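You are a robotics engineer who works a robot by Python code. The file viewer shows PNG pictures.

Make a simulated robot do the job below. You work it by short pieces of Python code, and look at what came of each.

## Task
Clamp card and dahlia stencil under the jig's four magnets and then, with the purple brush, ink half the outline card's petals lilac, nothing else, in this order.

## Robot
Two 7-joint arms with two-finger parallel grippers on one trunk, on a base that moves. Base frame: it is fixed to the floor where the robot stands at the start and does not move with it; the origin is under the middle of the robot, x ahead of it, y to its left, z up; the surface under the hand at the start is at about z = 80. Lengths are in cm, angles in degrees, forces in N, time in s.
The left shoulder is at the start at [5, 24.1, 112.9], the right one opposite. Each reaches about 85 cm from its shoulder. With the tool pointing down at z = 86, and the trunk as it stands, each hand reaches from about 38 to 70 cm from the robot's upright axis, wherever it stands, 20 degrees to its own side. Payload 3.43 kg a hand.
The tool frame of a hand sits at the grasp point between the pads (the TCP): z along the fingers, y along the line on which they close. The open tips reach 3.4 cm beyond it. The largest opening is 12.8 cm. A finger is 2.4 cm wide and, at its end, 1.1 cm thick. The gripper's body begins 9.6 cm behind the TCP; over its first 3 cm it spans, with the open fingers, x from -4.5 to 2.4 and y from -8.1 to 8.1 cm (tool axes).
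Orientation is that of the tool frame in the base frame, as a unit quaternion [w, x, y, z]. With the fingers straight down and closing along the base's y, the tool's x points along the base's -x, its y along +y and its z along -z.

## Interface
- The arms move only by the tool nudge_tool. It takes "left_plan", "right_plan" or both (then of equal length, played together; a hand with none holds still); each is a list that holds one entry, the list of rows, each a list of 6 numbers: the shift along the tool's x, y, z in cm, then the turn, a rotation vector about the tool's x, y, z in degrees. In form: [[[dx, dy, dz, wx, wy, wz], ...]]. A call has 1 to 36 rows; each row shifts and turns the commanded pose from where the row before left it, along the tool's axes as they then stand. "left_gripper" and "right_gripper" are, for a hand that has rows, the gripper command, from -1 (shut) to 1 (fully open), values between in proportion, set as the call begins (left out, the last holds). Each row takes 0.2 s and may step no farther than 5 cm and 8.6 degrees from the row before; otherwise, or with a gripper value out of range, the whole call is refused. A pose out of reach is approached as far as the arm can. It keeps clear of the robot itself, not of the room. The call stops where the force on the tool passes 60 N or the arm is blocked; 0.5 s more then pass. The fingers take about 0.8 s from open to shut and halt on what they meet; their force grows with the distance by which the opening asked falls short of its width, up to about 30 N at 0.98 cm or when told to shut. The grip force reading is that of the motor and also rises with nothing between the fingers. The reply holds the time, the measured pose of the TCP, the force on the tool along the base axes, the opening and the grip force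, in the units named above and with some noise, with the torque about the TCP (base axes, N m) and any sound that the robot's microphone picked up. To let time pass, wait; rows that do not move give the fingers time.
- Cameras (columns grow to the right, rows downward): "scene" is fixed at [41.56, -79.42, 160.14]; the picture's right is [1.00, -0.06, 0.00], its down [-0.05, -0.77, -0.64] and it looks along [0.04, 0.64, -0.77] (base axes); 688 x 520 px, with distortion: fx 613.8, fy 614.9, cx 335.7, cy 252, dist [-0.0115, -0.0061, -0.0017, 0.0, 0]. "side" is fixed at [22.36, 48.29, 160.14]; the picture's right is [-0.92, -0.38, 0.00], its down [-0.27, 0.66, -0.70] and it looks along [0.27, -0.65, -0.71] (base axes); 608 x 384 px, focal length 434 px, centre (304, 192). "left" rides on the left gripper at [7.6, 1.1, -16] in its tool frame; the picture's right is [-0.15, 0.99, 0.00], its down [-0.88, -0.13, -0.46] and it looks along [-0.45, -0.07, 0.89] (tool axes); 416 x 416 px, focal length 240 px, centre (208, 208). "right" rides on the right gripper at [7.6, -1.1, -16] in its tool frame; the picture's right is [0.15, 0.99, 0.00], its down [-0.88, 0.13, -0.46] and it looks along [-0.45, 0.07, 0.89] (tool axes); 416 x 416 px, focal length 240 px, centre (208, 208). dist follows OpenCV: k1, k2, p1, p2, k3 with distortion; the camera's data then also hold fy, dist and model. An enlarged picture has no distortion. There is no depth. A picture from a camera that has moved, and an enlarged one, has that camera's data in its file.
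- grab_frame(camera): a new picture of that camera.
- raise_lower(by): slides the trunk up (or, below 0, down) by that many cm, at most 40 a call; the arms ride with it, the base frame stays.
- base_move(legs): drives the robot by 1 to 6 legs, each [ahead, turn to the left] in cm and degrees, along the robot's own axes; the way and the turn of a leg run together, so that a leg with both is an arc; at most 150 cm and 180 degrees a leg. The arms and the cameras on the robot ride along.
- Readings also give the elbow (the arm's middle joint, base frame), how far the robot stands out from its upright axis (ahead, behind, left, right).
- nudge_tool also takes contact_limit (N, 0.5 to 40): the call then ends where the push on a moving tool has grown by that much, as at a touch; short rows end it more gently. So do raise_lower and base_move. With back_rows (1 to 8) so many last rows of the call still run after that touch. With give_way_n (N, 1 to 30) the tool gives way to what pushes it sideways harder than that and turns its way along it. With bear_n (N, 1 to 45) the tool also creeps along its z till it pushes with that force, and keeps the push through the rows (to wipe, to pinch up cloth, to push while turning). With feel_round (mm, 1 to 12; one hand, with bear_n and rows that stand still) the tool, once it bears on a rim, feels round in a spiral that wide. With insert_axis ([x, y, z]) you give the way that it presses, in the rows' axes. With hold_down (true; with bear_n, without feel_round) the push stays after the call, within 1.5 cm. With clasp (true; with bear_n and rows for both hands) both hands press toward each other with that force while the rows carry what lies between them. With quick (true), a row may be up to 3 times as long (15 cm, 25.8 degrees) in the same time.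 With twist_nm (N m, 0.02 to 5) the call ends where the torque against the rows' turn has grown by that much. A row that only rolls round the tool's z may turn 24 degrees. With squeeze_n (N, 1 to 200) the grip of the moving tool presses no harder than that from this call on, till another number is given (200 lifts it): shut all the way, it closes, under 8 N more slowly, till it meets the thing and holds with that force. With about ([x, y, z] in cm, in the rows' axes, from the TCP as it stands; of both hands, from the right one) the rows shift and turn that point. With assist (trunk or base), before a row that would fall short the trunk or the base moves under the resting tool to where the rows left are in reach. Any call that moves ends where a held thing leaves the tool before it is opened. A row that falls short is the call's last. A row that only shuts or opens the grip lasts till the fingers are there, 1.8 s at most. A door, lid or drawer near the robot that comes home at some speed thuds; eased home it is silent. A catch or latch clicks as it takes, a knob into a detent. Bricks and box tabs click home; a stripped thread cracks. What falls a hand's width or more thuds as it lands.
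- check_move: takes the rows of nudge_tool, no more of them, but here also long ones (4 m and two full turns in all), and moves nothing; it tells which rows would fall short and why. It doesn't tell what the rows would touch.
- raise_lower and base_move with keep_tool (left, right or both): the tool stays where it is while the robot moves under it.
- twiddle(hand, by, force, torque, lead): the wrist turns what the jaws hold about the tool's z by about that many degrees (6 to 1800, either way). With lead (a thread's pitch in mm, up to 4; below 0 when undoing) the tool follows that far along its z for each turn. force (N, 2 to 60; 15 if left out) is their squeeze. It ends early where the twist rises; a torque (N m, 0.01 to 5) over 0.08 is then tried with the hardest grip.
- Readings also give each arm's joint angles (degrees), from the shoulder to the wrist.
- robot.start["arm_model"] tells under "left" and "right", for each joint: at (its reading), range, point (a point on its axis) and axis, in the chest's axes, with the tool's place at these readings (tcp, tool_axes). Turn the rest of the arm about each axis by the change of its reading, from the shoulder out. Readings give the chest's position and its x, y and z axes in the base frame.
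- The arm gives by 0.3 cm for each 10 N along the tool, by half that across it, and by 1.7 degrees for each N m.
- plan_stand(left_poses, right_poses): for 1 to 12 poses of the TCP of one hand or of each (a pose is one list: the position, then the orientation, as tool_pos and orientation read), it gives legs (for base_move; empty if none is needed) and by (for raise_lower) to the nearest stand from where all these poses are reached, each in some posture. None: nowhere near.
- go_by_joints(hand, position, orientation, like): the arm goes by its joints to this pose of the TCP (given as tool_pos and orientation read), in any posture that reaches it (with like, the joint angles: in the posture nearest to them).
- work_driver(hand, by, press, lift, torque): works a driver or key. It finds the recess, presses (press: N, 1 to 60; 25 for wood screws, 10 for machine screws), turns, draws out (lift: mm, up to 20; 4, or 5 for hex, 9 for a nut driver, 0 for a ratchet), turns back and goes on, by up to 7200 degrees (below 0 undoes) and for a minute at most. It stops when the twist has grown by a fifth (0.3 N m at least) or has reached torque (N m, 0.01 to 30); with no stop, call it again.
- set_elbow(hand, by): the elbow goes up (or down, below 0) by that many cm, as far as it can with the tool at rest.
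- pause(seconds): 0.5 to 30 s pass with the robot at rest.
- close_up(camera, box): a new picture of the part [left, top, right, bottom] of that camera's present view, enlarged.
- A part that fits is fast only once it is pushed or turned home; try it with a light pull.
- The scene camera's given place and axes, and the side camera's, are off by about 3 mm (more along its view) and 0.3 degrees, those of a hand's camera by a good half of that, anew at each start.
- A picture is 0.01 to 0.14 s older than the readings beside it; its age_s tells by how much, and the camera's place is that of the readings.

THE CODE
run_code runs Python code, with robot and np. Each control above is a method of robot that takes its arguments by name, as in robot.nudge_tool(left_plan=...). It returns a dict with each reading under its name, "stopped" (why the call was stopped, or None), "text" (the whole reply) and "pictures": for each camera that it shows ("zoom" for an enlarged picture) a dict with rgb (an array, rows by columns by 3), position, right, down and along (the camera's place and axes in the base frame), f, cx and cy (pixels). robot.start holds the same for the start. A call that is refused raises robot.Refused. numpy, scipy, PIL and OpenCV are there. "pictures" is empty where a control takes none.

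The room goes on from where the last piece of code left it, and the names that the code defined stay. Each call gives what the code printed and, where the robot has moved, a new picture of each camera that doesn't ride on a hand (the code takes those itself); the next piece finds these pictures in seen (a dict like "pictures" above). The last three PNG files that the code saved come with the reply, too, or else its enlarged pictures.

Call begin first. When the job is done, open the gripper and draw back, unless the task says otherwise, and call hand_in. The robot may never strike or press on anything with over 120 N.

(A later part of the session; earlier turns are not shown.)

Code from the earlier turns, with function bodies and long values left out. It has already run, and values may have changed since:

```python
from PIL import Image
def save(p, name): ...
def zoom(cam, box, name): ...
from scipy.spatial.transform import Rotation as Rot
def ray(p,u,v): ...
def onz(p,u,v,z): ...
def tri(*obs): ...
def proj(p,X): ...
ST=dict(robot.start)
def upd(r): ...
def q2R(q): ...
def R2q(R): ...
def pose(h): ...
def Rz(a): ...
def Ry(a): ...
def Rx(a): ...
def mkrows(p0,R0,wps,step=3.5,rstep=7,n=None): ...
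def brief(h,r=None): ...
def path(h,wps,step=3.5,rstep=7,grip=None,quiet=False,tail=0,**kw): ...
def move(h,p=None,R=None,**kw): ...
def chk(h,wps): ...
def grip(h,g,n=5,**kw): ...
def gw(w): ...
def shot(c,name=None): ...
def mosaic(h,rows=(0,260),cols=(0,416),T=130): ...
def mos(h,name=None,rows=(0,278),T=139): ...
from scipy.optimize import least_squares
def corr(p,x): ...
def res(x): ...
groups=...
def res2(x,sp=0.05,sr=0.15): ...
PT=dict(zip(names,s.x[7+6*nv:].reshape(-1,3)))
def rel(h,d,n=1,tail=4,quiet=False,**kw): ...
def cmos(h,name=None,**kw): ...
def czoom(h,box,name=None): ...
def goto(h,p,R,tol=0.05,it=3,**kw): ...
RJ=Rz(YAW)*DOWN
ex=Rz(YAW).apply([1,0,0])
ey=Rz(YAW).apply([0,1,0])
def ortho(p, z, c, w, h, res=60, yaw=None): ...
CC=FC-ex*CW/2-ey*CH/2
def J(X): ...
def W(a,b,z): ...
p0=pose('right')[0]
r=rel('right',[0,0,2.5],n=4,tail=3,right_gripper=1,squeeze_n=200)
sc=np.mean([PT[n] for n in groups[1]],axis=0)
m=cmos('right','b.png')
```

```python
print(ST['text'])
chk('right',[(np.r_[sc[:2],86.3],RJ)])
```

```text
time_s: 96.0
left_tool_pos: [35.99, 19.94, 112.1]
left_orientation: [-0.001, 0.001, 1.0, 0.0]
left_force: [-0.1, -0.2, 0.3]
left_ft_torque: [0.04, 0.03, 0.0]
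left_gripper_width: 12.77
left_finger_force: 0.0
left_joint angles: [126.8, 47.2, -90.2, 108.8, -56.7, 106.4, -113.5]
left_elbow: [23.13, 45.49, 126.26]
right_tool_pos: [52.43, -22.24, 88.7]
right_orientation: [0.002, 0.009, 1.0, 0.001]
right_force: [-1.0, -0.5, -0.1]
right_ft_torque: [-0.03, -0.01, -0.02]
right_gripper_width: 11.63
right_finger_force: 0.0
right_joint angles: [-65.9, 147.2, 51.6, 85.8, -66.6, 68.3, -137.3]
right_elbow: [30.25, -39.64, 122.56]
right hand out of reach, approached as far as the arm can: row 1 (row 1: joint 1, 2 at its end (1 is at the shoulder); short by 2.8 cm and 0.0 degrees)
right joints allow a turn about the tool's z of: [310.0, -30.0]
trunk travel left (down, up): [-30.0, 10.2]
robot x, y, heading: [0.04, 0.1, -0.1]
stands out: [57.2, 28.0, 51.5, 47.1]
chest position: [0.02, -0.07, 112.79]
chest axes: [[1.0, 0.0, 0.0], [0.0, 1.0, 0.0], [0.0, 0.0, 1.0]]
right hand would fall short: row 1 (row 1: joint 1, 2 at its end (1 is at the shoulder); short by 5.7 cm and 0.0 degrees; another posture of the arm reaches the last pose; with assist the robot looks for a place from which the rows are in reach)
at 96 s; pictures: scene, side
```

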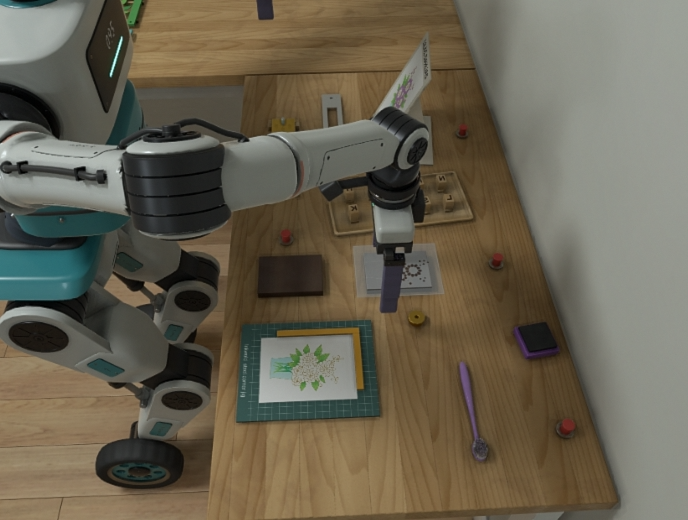

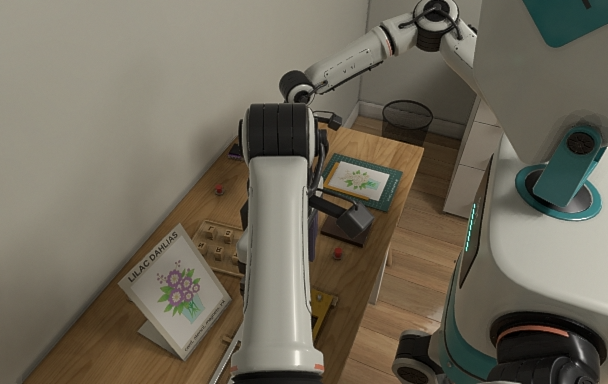

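```python
AM=robot.start['arm_model']
def fk(h,q,chest=None,caxes=None):
    M=AM[h]; R=Rot.identity(); t=np.zeros(3); pts=[]
    for i in range(7):
        a=np.array(M['axis'][i]); a=a/np.linalg.norm(a); p=np.array(M['point'][i])
        pts.append(R.apply(p)+t)
        Ri=Rot.from_rotvec(a*np.radians(q[i]-M['at'][i])); ti=p-Ri.apply(p)
        t=R.apply(ti)+t; R=R*Ri
    P=R.apply(M['tcp'])+t; T=R*Rot.from_matrix(np.array(M['tool_axes']).T)
    c=np.array(ST['chest position'] if chest is None else chest); C=Rot.from_matrix(np.array(ST['chest axes']).T) if caxes is None else caxes
    return C.apply(P)+c, C*T, C.apply(np.array(pts))+c
print(fk('right',ST['right_joint angles'])[0], ST['right_tool_pos'])
def ik(h,p,R,q0,chest=None,caxes=None,w=0.002):
    rg=np.array(AM[h]['range']); q0=np.clip(q0,rg[:,0]+1,rg[:,1]-1)
    def f(q):
        P,T,_=fk(h,q,chest,caxes); return np.r_[P-p,np.degrees((T.inv()*R).as_rotvec())*0.3,w*(q-q0)]
    s=least_squares(f,q0,bounds=(rg[:,0],rg[:,1]),max_nfev=60)
    return s.x,np.linalg.norm(s.fun[:6]),np.min(np.minimum(s.x-rg[:,0],rg[:,1]-s.x))
rng=np.random.default_rng(0)
def iks(h,p,R,n=25,**kw):
    rg=np.array(AM[h]['range']); out=[]
    for i in range(n):
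        q,e,mg=ik(h,np.array(p,float),R,rng.uniform(rg[:,0],rg[:,1]),**kw)
        if e<0.3: out.append((mg,q))
    out.sort(key=lambda a:-a[0])
    for mg,q in out[:10]: print(round(mg),np.round(q),'elbow',fk(h,q,**kw)[2][3])
    return out
o=iks('right',np.r_[sc[:2],86],RJ,n=40)
```

```text
[ 52.48 -22.3   88.77] [52.43, -22.24, 88.7]
36 [  95.   29. -105.   75.  -82.   79. -134.] elbow [ 33.04 -37.45 114.88]
35 [  95.   29. -104.   75.  -83.   80. -134.] elbow [ 33.03 -37.48 114.74]
33 [  92.   29. -100.   75.   94.  -82.   47.] elbow [ 32.99 -37.68 113.6 ]
29 [  88.   30.  -93.   75.  -91.   86. -133.] elbow [ 32.9  -37.87 111.77]
26 [ 84.  30. -87.  75.  85. -89.  47.] elbow [ 32.8  -37.85 110.15]
20 [  78.   29.  -75.   75. -103.   95. -134.] elbow [ 32.55 -37.46 107.22]
14 [  72.   27.  -65.   75.   70. -101.   44.] elbow [ 32.3  -36.66 104.69]
4 [  62.   21.  -47.   75.   54. -111.   39.] elbow [ 31.67 -33.9  100.09]
3 [  61.   20.  -44.   75. -128.  112. -143.] elbow [ 31.55 -33.37  99.47]
2 [  60.   19.  -42.   75.   49. -113.   36.] elbow [ 31.46 -32.87  98.98]
at 96 s; pictures: none, as the robot has not moved
```

```python
move('right',[48,-26,98],RJ)
move('right',[32,-42,106],RJ,tail=2)
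print(ST['right_joint angles'])
q,e,mg=ik('right',np.array([36,-38,106.]),RJ,np.array([100,55,-95,110,-70,95,-130.]));print(q,e,mg)
try:
    r=upd(robot.go_by_joints(hand='right',position=[36,-38,106],orientation=R2q(RJ),like=[float(x) for x in q]))
    print(r['text'])
except robot.Refused as e: print('refused',e)
```

```text
right pos [ 47.79 -25.7   97.92] z [ 0.  0. -1.] y [0.02 1.   0.  ] F [-0.5, 0.9, -0.1] w 11.63 gf 0.0 stop: None t 97.3
right pos [ 32.07 -42.05 106.1 ] z [ 0.  0. -1.] y [0.03 1.   0.  ] F [-0.3, -0.2, -0.7] w 11.63 gf 0.0 stop: None t 99.3
[-21.4, 95.8, 51.0, 114.5, -71.7, 113.7, -146.6]
[ 114.49   75.73  -85.7   111.05  -73.27  113.62 -139.74] 0.000314857017096989 1.379305896699151
time_s: 104.2
left_tool_pos: [35.97, 20.1, 112.06]
left_orientation: [-0.001, 0.001, 1.0, 0.0]
left_force: [-0.8, -0.4, 0.3]
left_ft_torque: [-0.01, 0.02, -0.02]
left_gripper_width: 12.77
left_finger_force: 0.1
left_joint angles: [126.9, 47.4, -90.9, 109.3, -56.9, 105.7, -113.6]
left_elbow: [23.34, 45.7, 126.31]
right_tool_pos: [36.11, -38.11, 105.98]
right_orientation: [-0.001, 0.011, 1.0, 0.001]
right_force: [-0.4, -1.2, -0.3]
right_ft_torque: [-0.01, -0.03, 0.04]
right_gripper_width: 11.63
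right_finger_force: 0.1
right_joint angles: [-66.2, 104.2, 94.9, 111.0, -73.3, 113.7, -139.7]
right_elbow: [13.96, -53.62, 117.23]
trunk travel left (down, up): [-30.0, 10.2]
robot x, y, heading: [0.04, 0.1, -0.1]
stands out: [40.9, 28.0, 51.6, 59.9]
chest position: [0.08, -0.11, 113.15]
chest axes: [[1.0, 0.0, 0.0], [0.0, 1.0, 0.0], [0.0, 0.0, 1.0]]
at 104 s; pictures: scene, side
```

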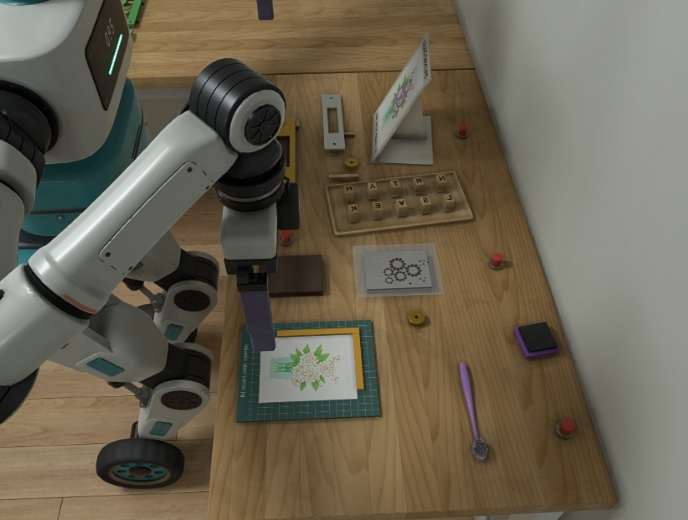

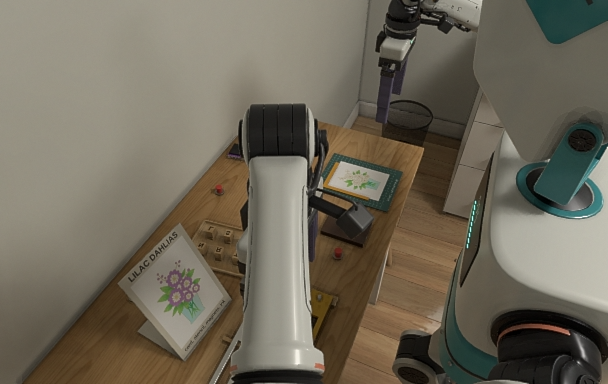

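```python
tp=np.array([44,-32,99.])
q,e,mg=ik('right',tp,RJ,np.array([105,55,-105,100,-70,90,-130.]));print(q,e,mg)
q0=np.array(ST['right_joint angles'])
print(np.array([fk('right',q0+(q-q0)*s)[0] for s in np.linspace(0,1,9)]))
try:
    r=upd(robot.go_by_joints(hand='right',position=list(tp),orientation=R2q(RJ),like=[float(x) for x in q]))
    print(r['right_joint angles']); brief('right')
except robot.Refused as e: print('refused',e)
```

```text
[ 113.46   61.29 -102.47  103.81  -77.25   95.35 -136.93] 0.00017676048929929437 19.65401617360959
[[ 36.08 -38.1  106.12]
 [ 34.99 -41.87 105.57]
 [ 34.13 -44.02 103.63]
 [ 34.39 -43.8  100.85]
 [ 35.96 -41.24  98.3 ]
 [ 38.28 -37.21  96.84]
 [ 40.55 -33.23  96.59]
 [ 42.43 -31.02  97.28]
 [ 44.   -32.    99.  ]]
[-67.6, 118.8, 79.7, 103.0, -77.3, 96.8, -137.3]
right pos [ 44.09 -32.1   99.04] z [-0.  0. -1.] y [0.02 1.   0.  ] F [-0.4, 0.5, 0.6] w 11.63 gf 0.0 stop: None t 110.6
at 111 s; pictures: scene, side
```

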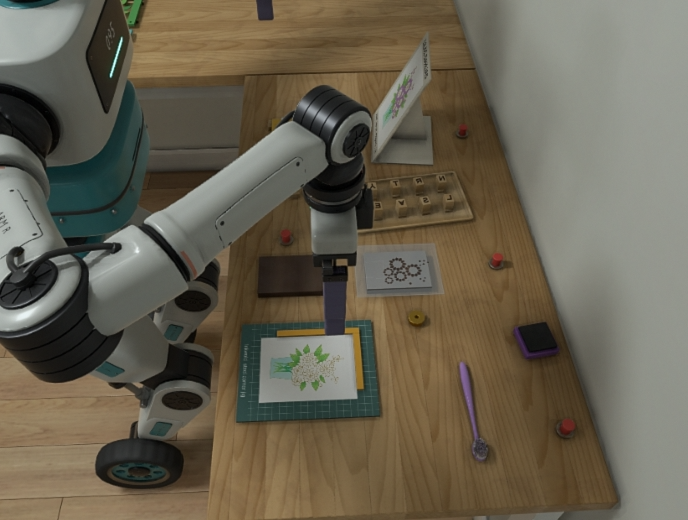

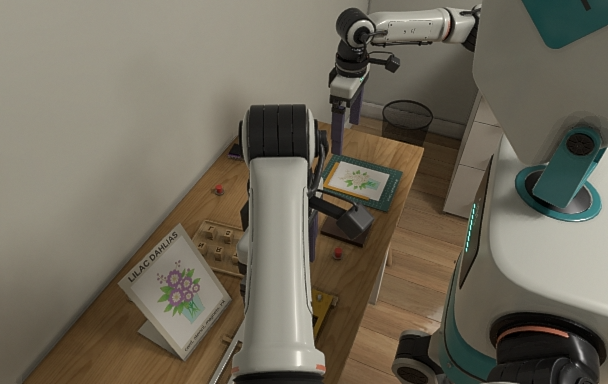

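```python
def ikfix(h,j12,p,R,q0):
    rg=np.array(AM[h]['range'])[2:]+np.array([8,-8])
    def f(x):
        P,T,_=fk(h,np.r_[j12,x]); return np.r_[0.1*(P-p),np.degrees((T.inv()*R).as_rotvec()),0.002*(x-q0[2:])]
    s=least_squares(f,np.clip(q0[2:],rg[:,0]+1,rg[:,1]-1),bounds=(rg[:,0],rg[:,1]))
    return np.r_[j12,s.x]
q=np.array(ST['right_joint angles']); STEPS=[]
for j12 in [(-30,108),(10,104),(50,101),(75,100),(80,90),(85,78),(100,62)]:
    q=ikfix('right',np.array(j12,float),np.array([34,-40,99.]),RJ,q)
    P,T,pts=fk('right',q); print(np.round(q),P,T.apply([0,0,1]),pts[3]); STEPS.append((q,P,T))
```

```text
[ -30.  108.   41.  114.  -72.   92. -144.] [ 37.55 -37.88  99.27] [-0. -0. -1.] [ 11.77 -53.25 121.14]
[  10.  104.    2.  121.  -72.   93. -148.] [ 32.49 -40.75  98.91] [ 0.  0. -1.] [  5.7  -54.23 120.32]
[  50.  101.  -35.  125.  -75.   98. -150.] [ 29.29 -42.2   98.17] [ 0.  0. -1.] [  2.43 -54.82 116.87]
[  75.  100.  -58.  127.  -78.  102. -150.] [ 28.33 -42.63  97.59] [ 0.  0. -1.] [  1.73 -54.99 114.51]
[  80.   90.  -61.  122.  -80.  106. -146.] [ 32.04 -41.1   98.32] [ 0.  0. -1.] [  6.93 -55.17 113.19]
[  85.   78.  -67.  116.  -83.  107. -140.] [ 36.98 -37.87  98.01] [-0. -0. -1.] [ 13.33 -54.11 112.6 ]
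[ 100.   62.  -80.  104.  -81.  107. -135.] [ 43.15 -32.38 101.16] [-0. -0. -1.] [ 21.04 -50.61 115.7 ]
at 111 s; pictures: none, as the robot has not moved
```

```python
for q,P,T in STEPS:
    try:
        r=upd(robot.go_by_joints(hand='right',position=[float(x) for x in P],orientation=R2q(T),like=[float(x) for x in q]))
        print(np.round(q),r['right_joint angles'],r['right_tool_pos'],r['stopped'])
        if r['stopped']: break
    except robot.Refused as e: print('refused',e); break
```

```text
[ -30.  108.   41.  114.  -72.   92. -144.] [-27.9, 108.7, 38.2, 113.7, -71.5, 91.3, -144.7] [37.67, -37.88, 99.27] None
[  10.  104.    2.  121.  -72.   93. -148.] [9.2, 103.2, 3.1, 120.5, -72.3, 94.0, -148.6] [32.57, -40.81, 98.9] None
[  50.  101.  -35.  125.  -75.   98. -150.] [48.6, 101.5, -34.3, 125.7, -75.5, 97.3, -150.0] [29.45, -42.01, 98.11] None
[  75.  100.  -58.  127.  -78.  102. -150.] [73.4, 100.4, -57.5, 127.1, -78.1, 100.8, -150.2] [28.33, -42.49, 97.53] None
[  80.   90.  -61.  122.  -80.  106. -146.] [74.8, 90.0, -55.7, 121.9, -79.9, 106.2, -145.5] [32.05, -41.08, 98.35] None
[  85.   78.  -67.  116.  -83.  107. -140.] [78.3, 77.5, -59.8, 115.5, -83.9, 107.9, -140.5] [37.03, -37.82, 97.92] None
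[ 100.   62.  -80.  104.  -81.  107. -135.] [100.5, 62.4, -82.3, 103.8, -80.7, 105.4, -135.8] [43.18, -32.58, 101.14] None
at 121 s; pictures: scene, side
```

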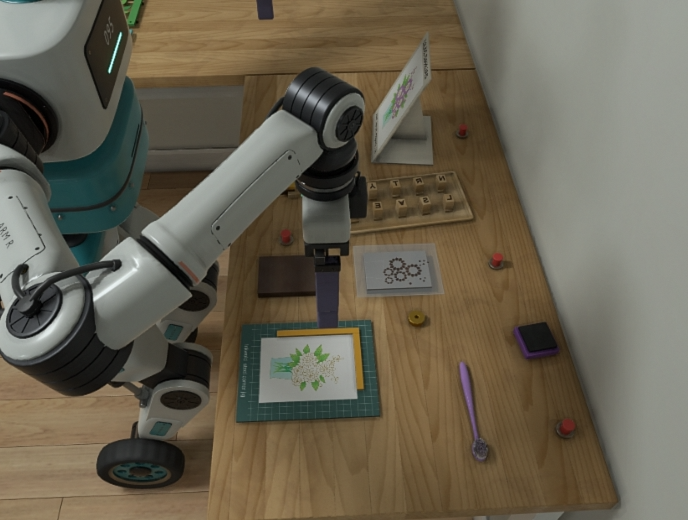

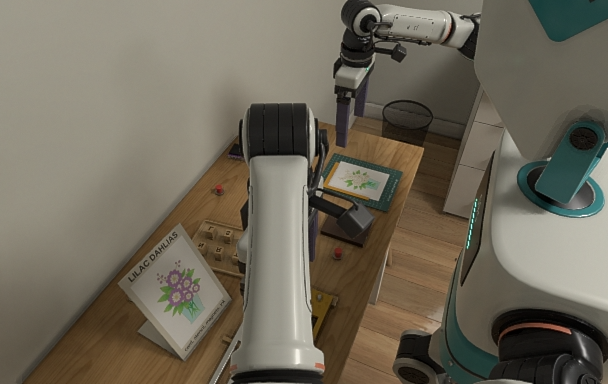

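```python
_upd=upd
def upd(r):
    _upd(r)
    for l in r.get('text','').split('\n'):
        if 'out of reach' in l or 'sound' in l.lower() or 'heard' in l.lower(): print('!!',l)
    return r
move('right',np.r_[sc[:2],90],RJ,tail=2)
goto('right',np.r_[sc[:2],86.0],RJ,it=1)
print(ST['right_joint angles'])
m=cmos('right',rows=(70,280),T=70)
st0=m
Image.fromarray(ortho(m,81.39,sc,16,12,res=70)).save('a.png')
m=cmos('right','b.png')
```

```text
right pos [ 55.21 -17.6   90.05] z [ 0. -0. -1.] y [ 0.02  1.   -0.  ] F [-0.1, 0.3, -0.6] w 11.63 gf 0.0 stop: None t 123.2
right pos [ 55.18 -17.78  86.  ] z [-0.01  0.01 -1.  ] y [0.02 1.   0.01] F [-0.4, -0.5, 0.2] w 11.63 gf 0.2 stop: None t 125.6
[86.1, 29.9, -90.4, 74.9, -92.2, 86.8, -133.7]
at 126 s; pictures: scene, side, a.png, b.png
```

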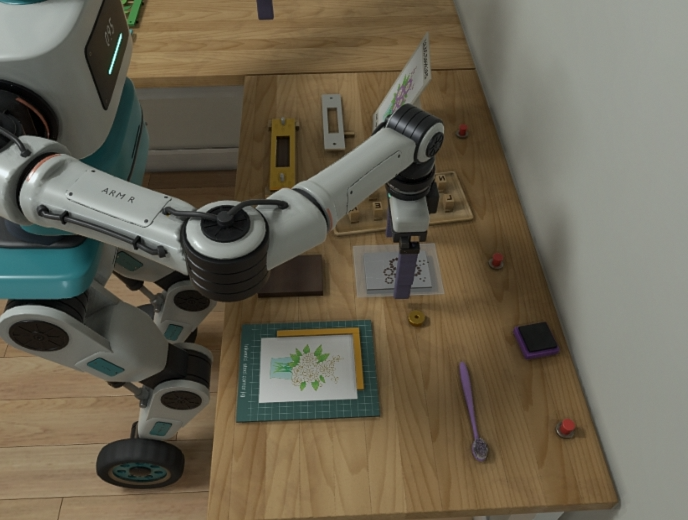

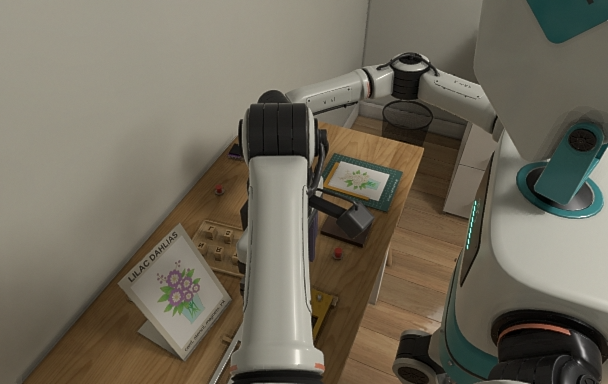

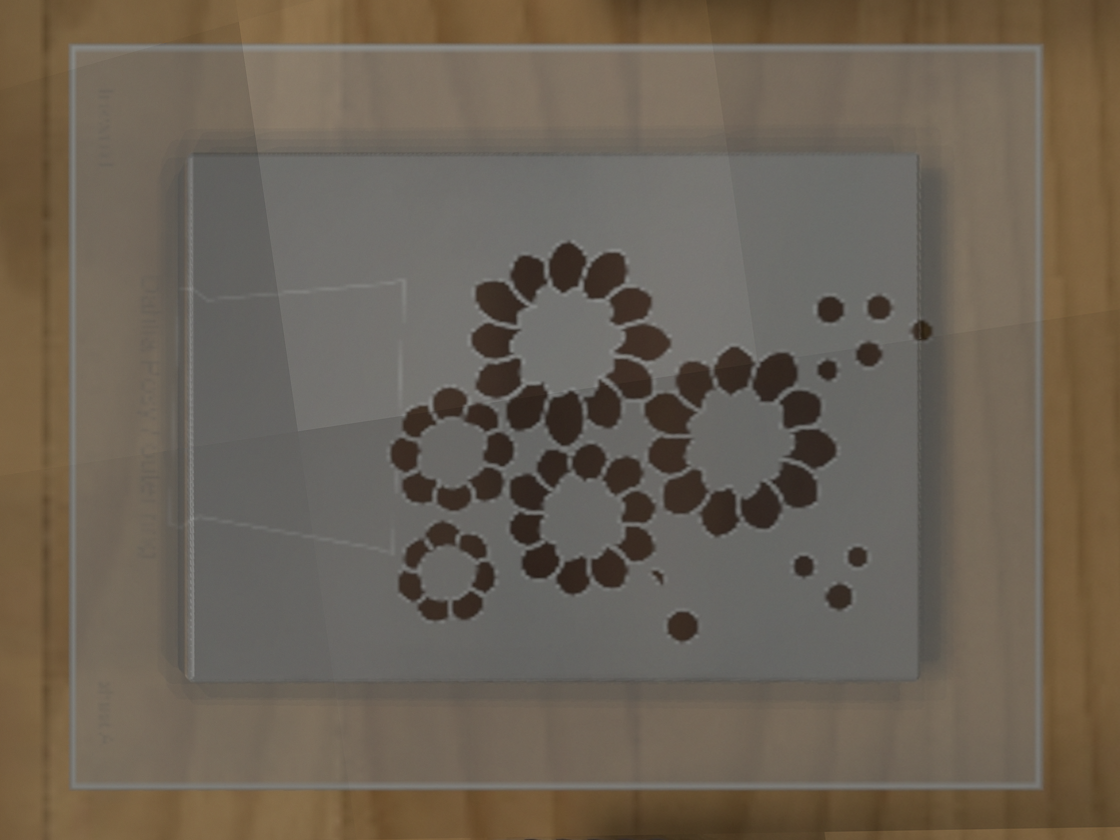

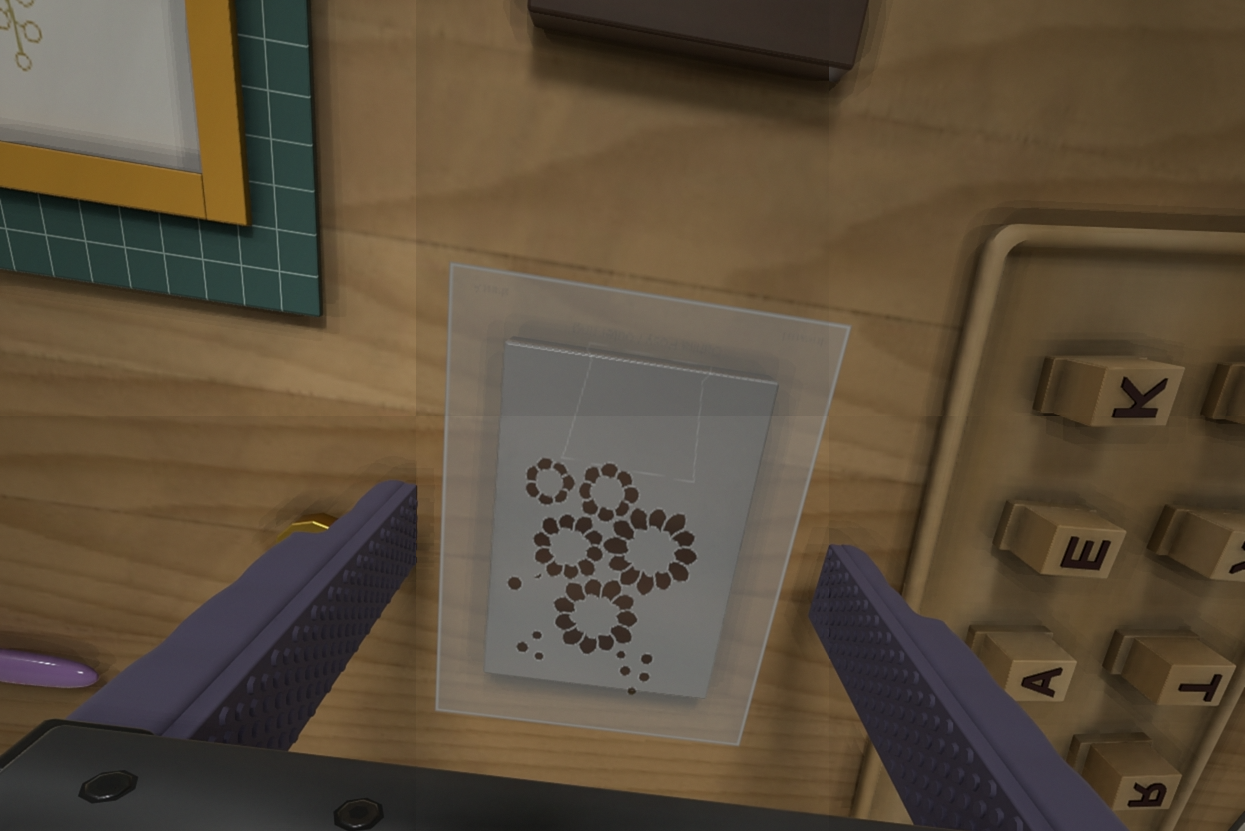

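```python
r=move('right',[55.21,-17.84,84.43],RJ,step=0.3,tail=4,contact_limit=4)
r=grip('right',gw(10.9),n=6)
r=grip('right',gw(10.45),n=8)
m=cmos('right','a.png')
z=zoom('scene',[340,225,455,312],'b.png')
```

```text
right pos [ 55.31 -17.99  84.28] z [ 0. -0. -1.] y [0.02 1.   0.  ] F [0.5, 0.1, 0.9] w 11.63 gf 0.0 stop: None t 127.8
right pos [ 55.32 -17.99  84.29] z [ 0. -0. -1.] y [0.02 1.   0.  ] F [0.3, 0.7, 0.6] w 10.91 gf 0.1 stop: None t 129.6
right pos [ 55.32 -17.99  84.29] z [ 0. -0. -1.] y [0.02 1.   0.  ] F [0.5, -0.4, 0.4] w 10.45 gf 0.4 stop: None t 131.8
at 132 s; pictures: scene, side, a.png, b.png
```

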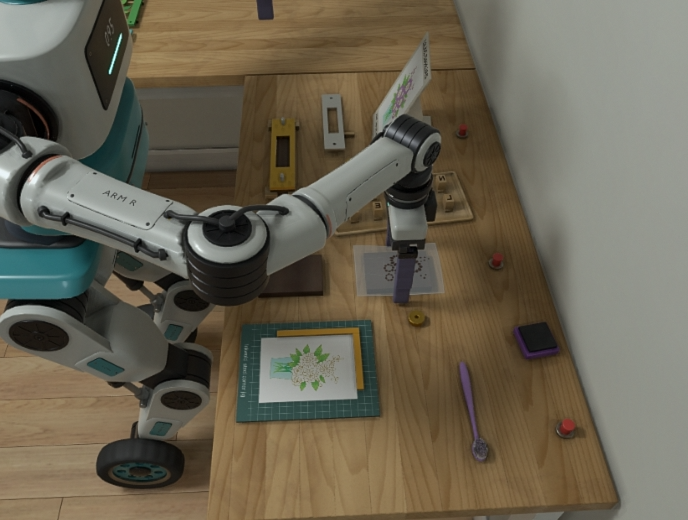

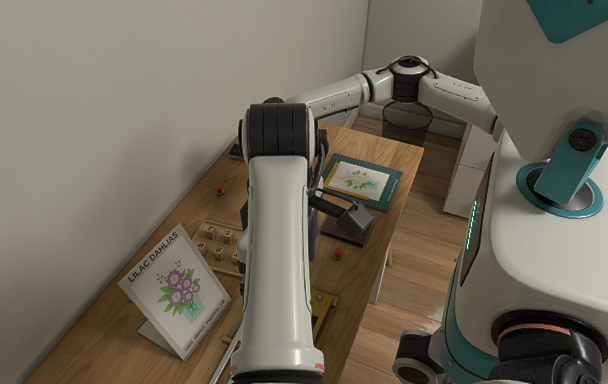

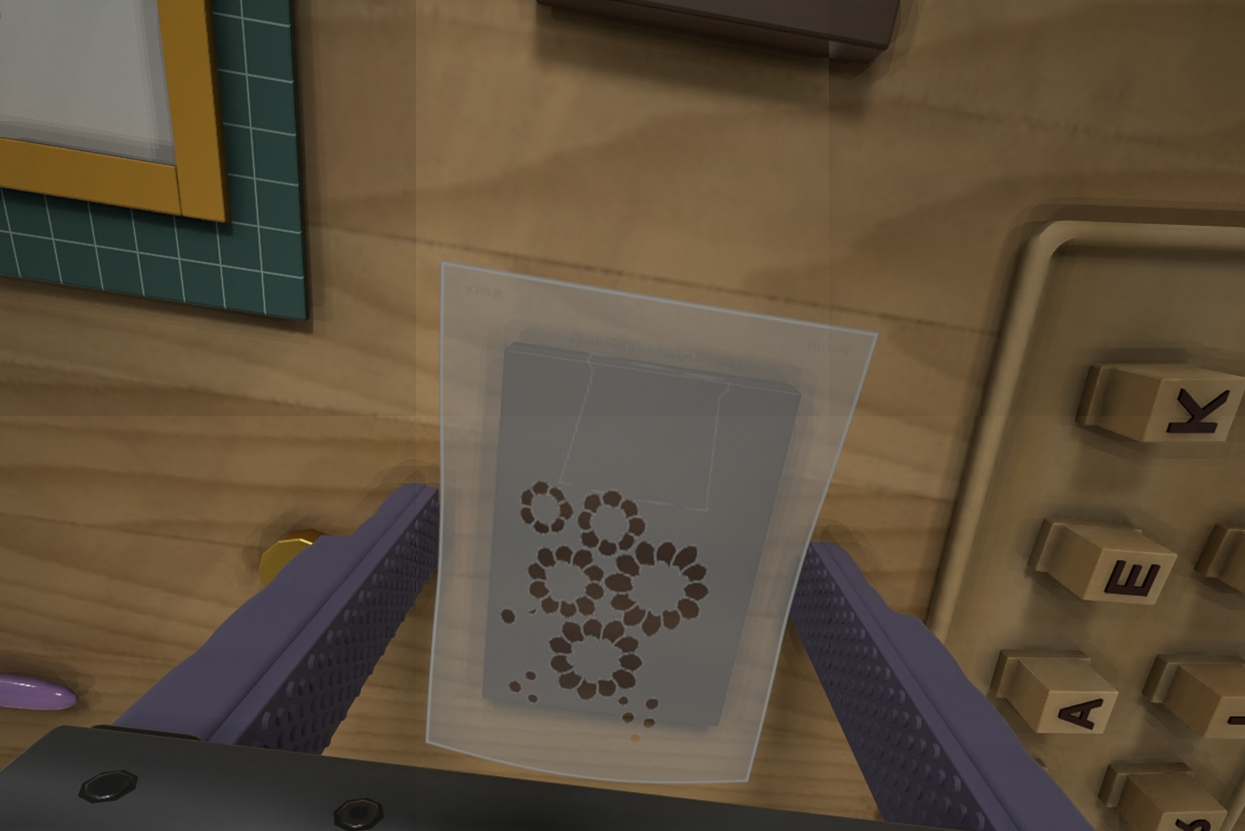

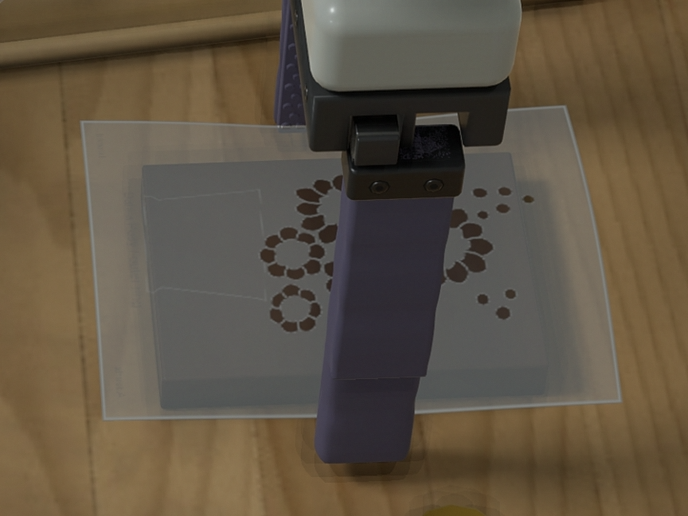

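```python
r=rel('right',[0,0,2.0],n=10,tail=3)
z=czoom('right',[120,70,320,270],'b.png')
print(onz(z,208,208,83))
```

```text
right pos [ 55.26 -18.01  86.35] z [ 0. -0. -1.] y [0.02 1.   0.  ] F [0.8, 0.7, -0.2] w 10.45 gf 0.9 stop: None t 134.5
[ 53.85 -17.14  83.  ]
at 135 s; pictures: scene, side, b.png
```

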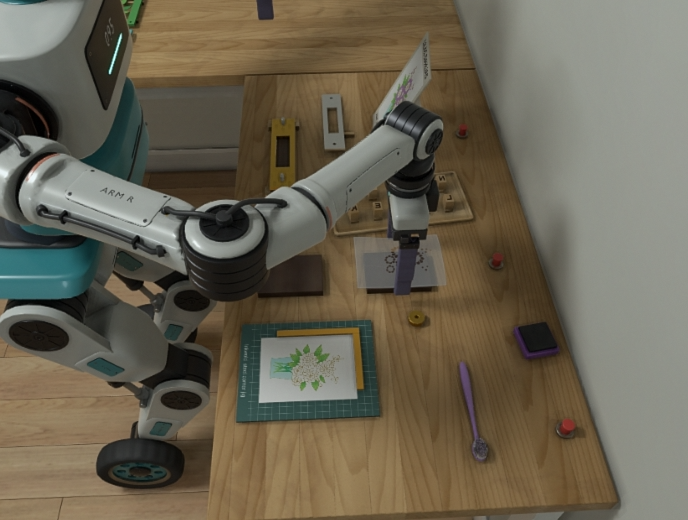

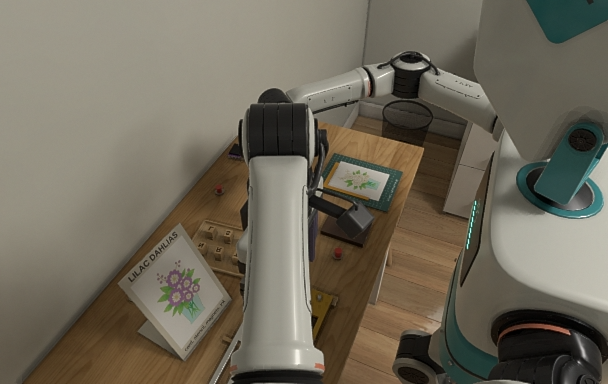

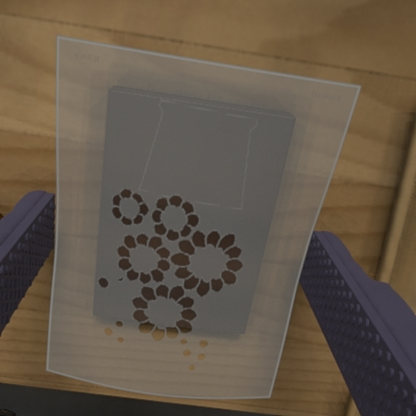

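```python
tgt=CC-1.75*ey-0.7*ex
move('right',np.r_[tgt[:2],86.5],RJ,step=0.9,tail=3)
move('right',np.r_[tgt[:2],84.9],RJ,step=0.3,tail=3)
p0=pose('right')[0]; print(J(p0))
r=move('right',np.r_[tgt[:2],84.1],RJ,step=0.12,tail=3,contact_limit=3)
print(J(pose('right')[0]))
m=cmos('right','a.png')
```

```text
right pos [ 39.16 -36.28  86.68] z [ 0. -0. -1.] y [0.02 1.   0.  ] F [0.0, -0.2, 0.4] w 10.45 gf 1.2 stop: None t 140.6
right pos [ 39.47 -36.27  84.83] z [-0.01  0.   -1.  ] y [ 0.02  1.   -0.  ] F [-1.3, -0.1, 0.6] w 10.45 gf 0.5 stop: None t 142.5
[-7.45 -7.08]
right pos [ 39.26 -36.26  84.02] z [ 0. -0. -1.] y [ 0.02  1.   -0.  ] F [0.5, 0.1, -0.6] w 10.45 gf 0.4 stop: None t 144.7
[-7.66 -7.07]
at 145 s; pictures: scene, side, a.png
```

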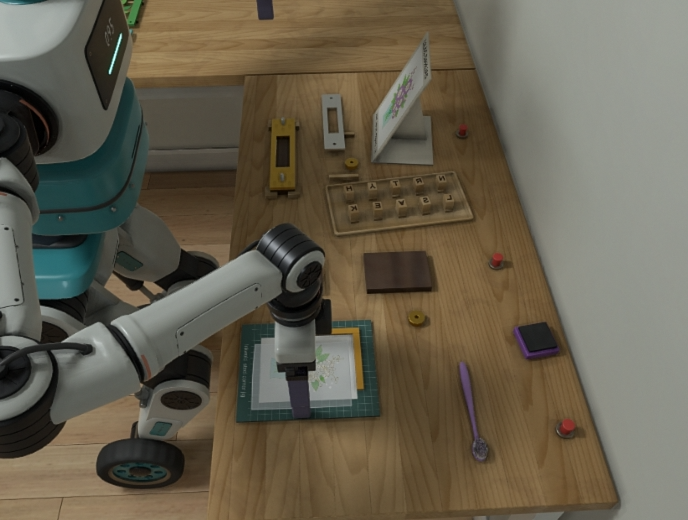

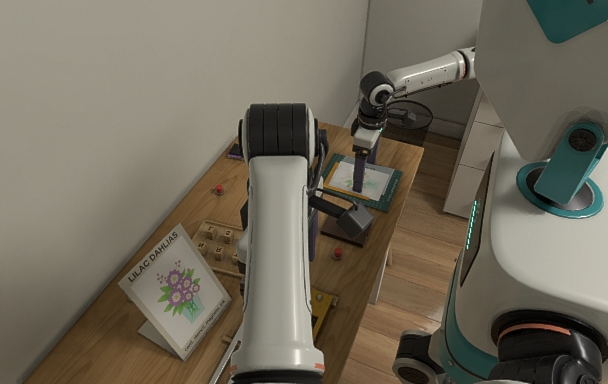

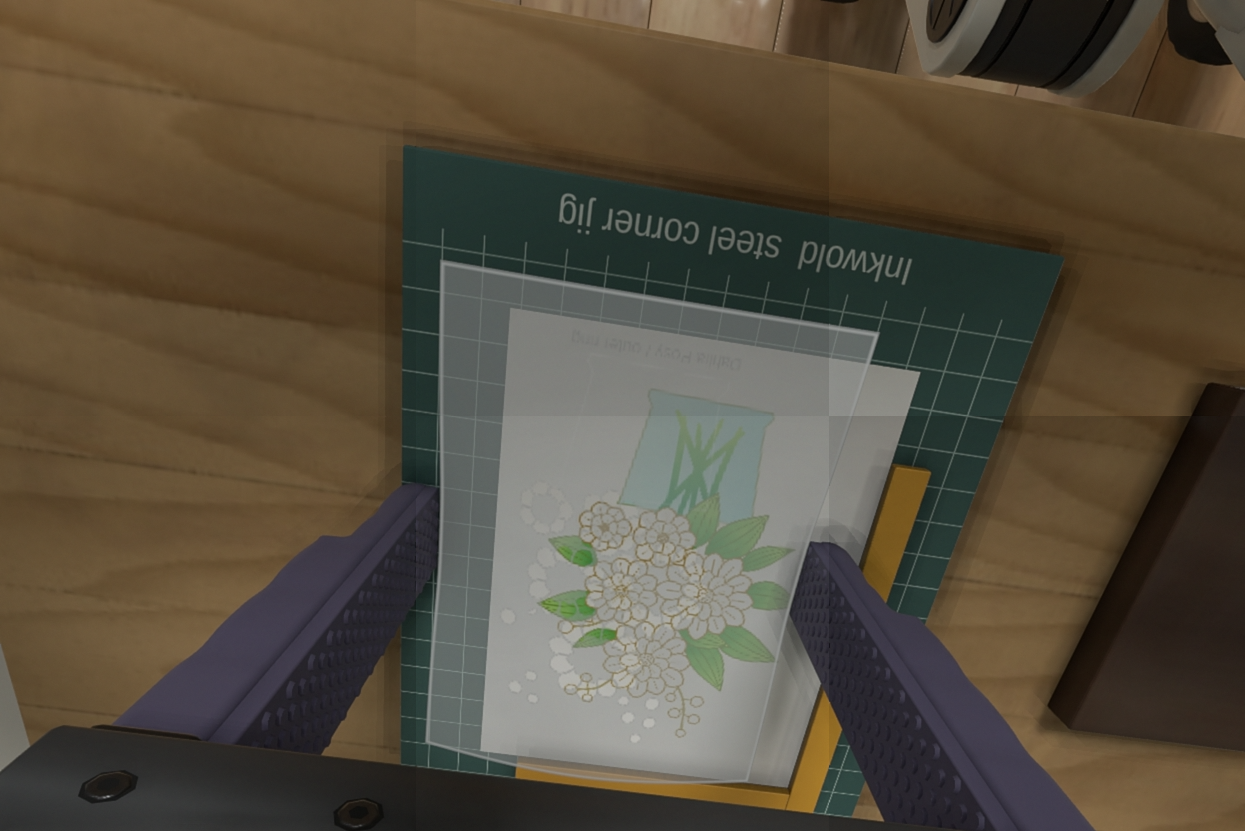

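```python
r=grip('right',gw(10.8),n=6)
r=grip('right',gw(11.15),n=6)
r=rel('right',[0,0,3],n=8,tail=3)
m=cmos('right',rows=(0,280),T=70)
Image.fromarray(ortho(m,80.5,W(-7,-5.5,0),21,17,res=55)).save('a.png')
```

```text
right pos [ 39.26 -36.27  84.03] z [ 0. -0. -1.] y [ 0.02  1.   -0.  ] F [-0.1, -0.2, 0.2] w 10.83 gf 0.1 stop: None t 146.1
right pos [ 39.26 -36.27  84.03] z [ 0. -0. -1.] y [ 0.02  1.   -0.  ] F [0.7, -0.1, -0.9] w 11.11 gf 0.1 stop: None t 147.5
right pos [ 39.1  -36.28  86.99] z [ 0. -0. -1.] y [ 0.02  1.   -0.  ] F [0.0, -0.4, 0.0] w 11.11 gf 0.1 stop: None t 149.8
at 150 s; pictures: scene, side, a.png
```

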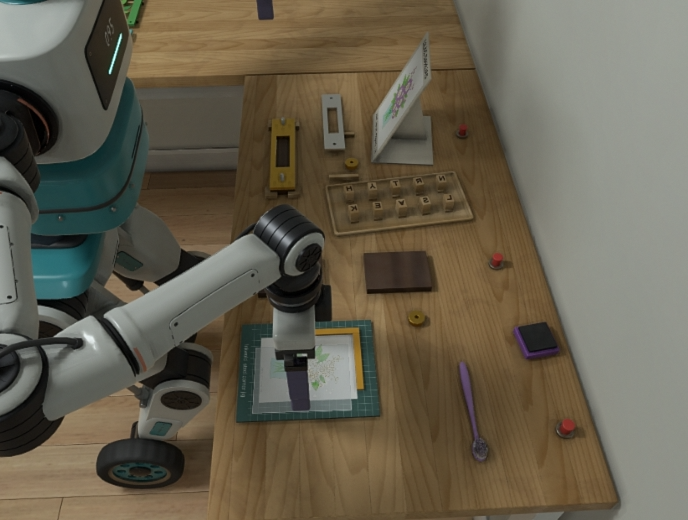

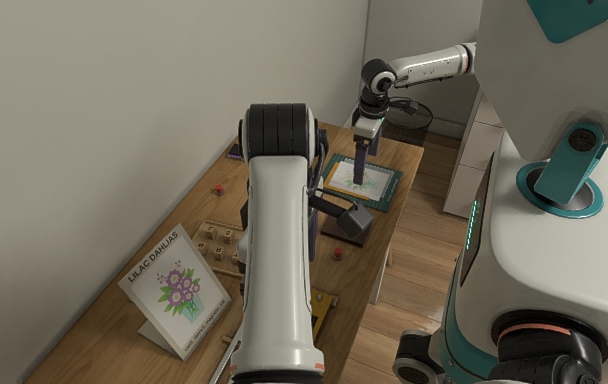

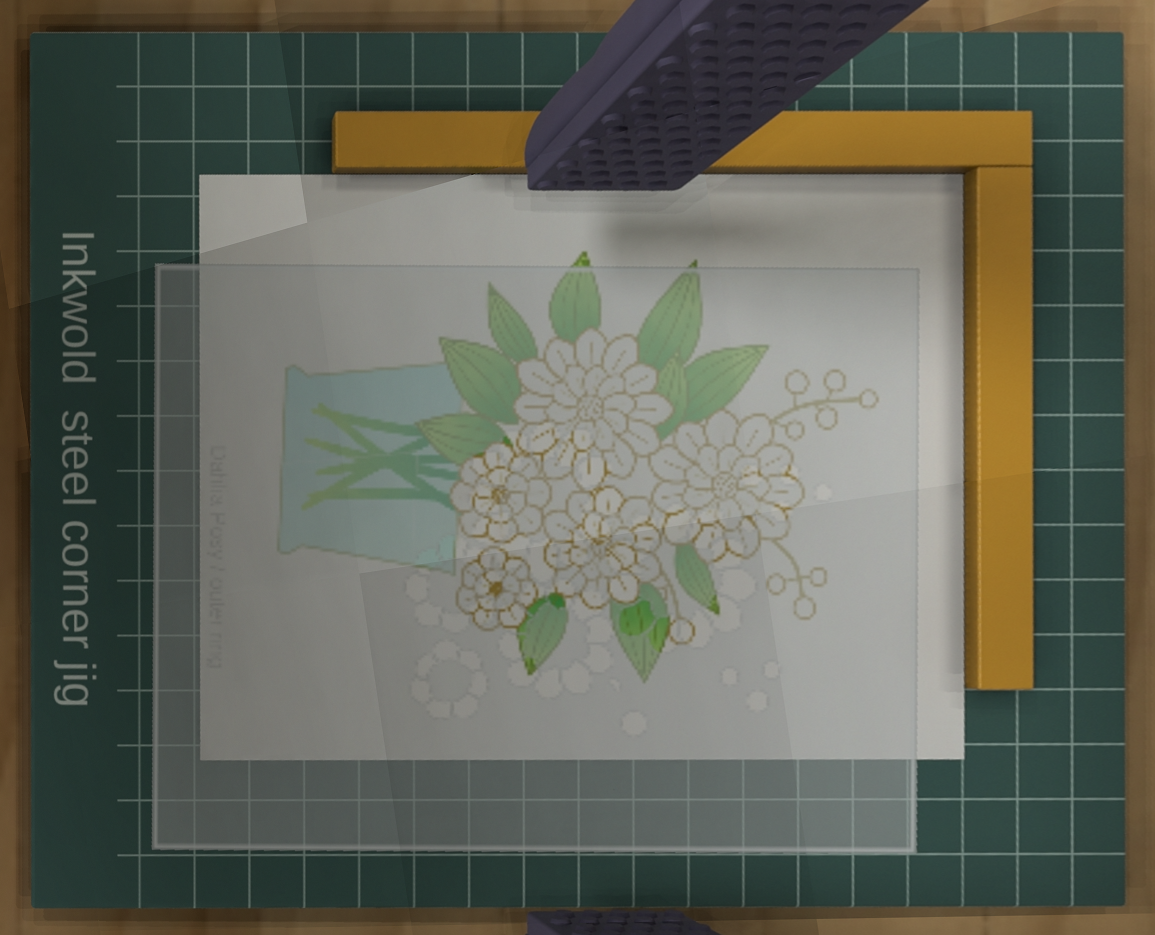

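```python
grip('right',-1,n=6)
goto('right',W(-7.3,-6.3,84.6),RJ,it=1)
r=rel('right',[0,0,-1.0],n=12,tail=0,contact_limit=2.0)
r=rel('right',[0,0,0],n=1,tail=6,bear_n=2.5)
p0=pose('right')[0]
r=rel('right',0.55*ex+1.15*ey,n=14,tail=3,bear_n=2.5)
print(J(pose('right')[0])-J(p0),r.get('right_mean force'))
m=cmos('right')
Image.fromarray(ortho(m,80.5,W(-7,-5.5,0),21,17,res=55)).save('a.png')
```

```text
right pos [ 39.1  -36.28  86.98] z [ 0. -0. -1.] y [ 0.02  1.   -0.  ] F [-0.8, 0.0, 0.1] w 0.0 gf 23.5 stop: None t 152.2
right pos [ 39.66 -35.6   84.62] z [-0.01  0.01 -1.  ] y [0.02 1.   0.01] F [-0.5, 0.1, -0.3] w 0.0 gf 23.3 stop: None t 154.4
right pos [ 39.66 -35.59  84.06] z [-0.01  0.01 -1.  ] y [0.02 1.   0.01] F [-0.6, 0.2, 1.2] w 0.0 gf 23.7 stop: stopped in row 9 (right hand): the force on the tool changed by as much as was asked; the commanded pose now lies on the row's line, as far along as the tool got t 156.7
right pos [ 39.67 -35.58  84.05] z [-0.01  0.01 -1.  ] y [0.02 1.   0.01] F [0.0, 0.0, 2.3] w 0.0 gf 23.9 stop: None t 158.2
right pos [ 40.19 -34.45  83.99] z [-0.01  0.01 -1.  ] y [0.02 1.   0.01] F [-0.8, -1.6, 2.9] w 0.0 gf 23.4 stop: None t 161.8
[0.5  1.14] [-0.83, -1.24, 3.02]
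at 162 s; pictures: scene, side, a.png
```

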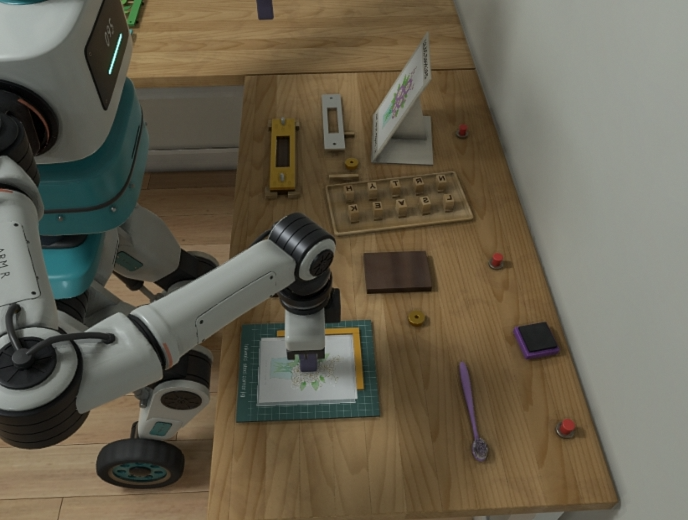

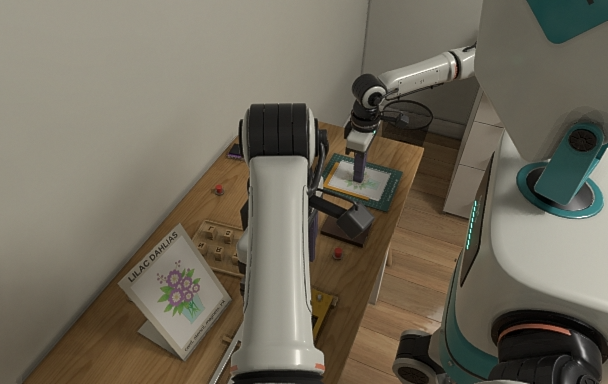

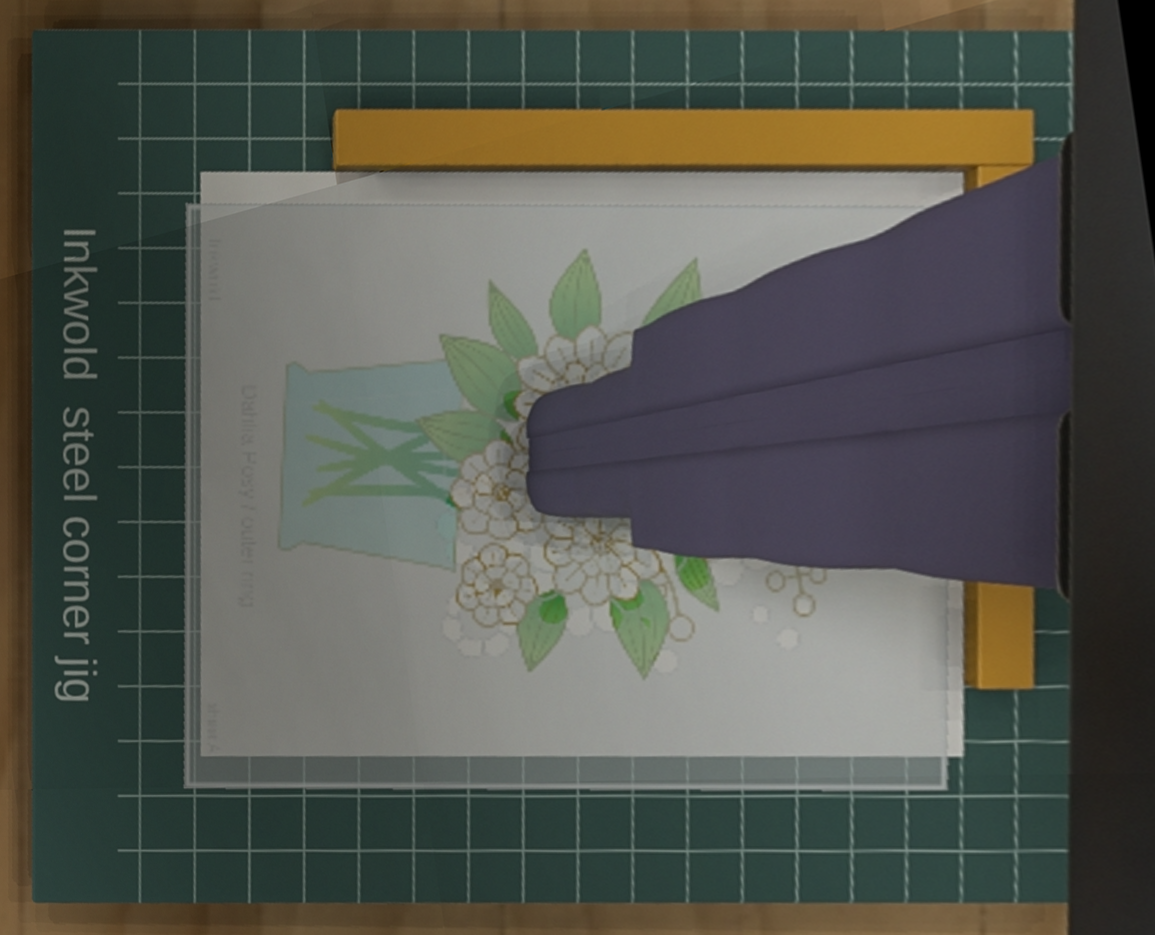

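```python
p0=pose('right')[0]
r=rel('right',0.33*ex+0.62*ey,n=12,tail=3,bear_n=2.3)
print(J(pose('right')[0])-J(p0),r.get('right_mean force'))
m=cmos('right',rows=(0,280),T=70)
Image.fromarray(ortho(m,80.5,W(-6.5,-5,0),17,13,res=70)).save('a.png')
z=zoom('scene',[248,320,373,414],'b.png')
```

```text
right pos [ 40.6  -33.94  84.14] z [-0.01  0.01 -1.  ] y [0.02 1.   0.01] F [-0.3, -0.1, 2.9] w 0.0 gf 23.8 stop: None t 165.3
[0.4  0.52] [-0.79, -0.31, 2.26]
at 165 s; pictures: scene, side, a.png, b.png
```

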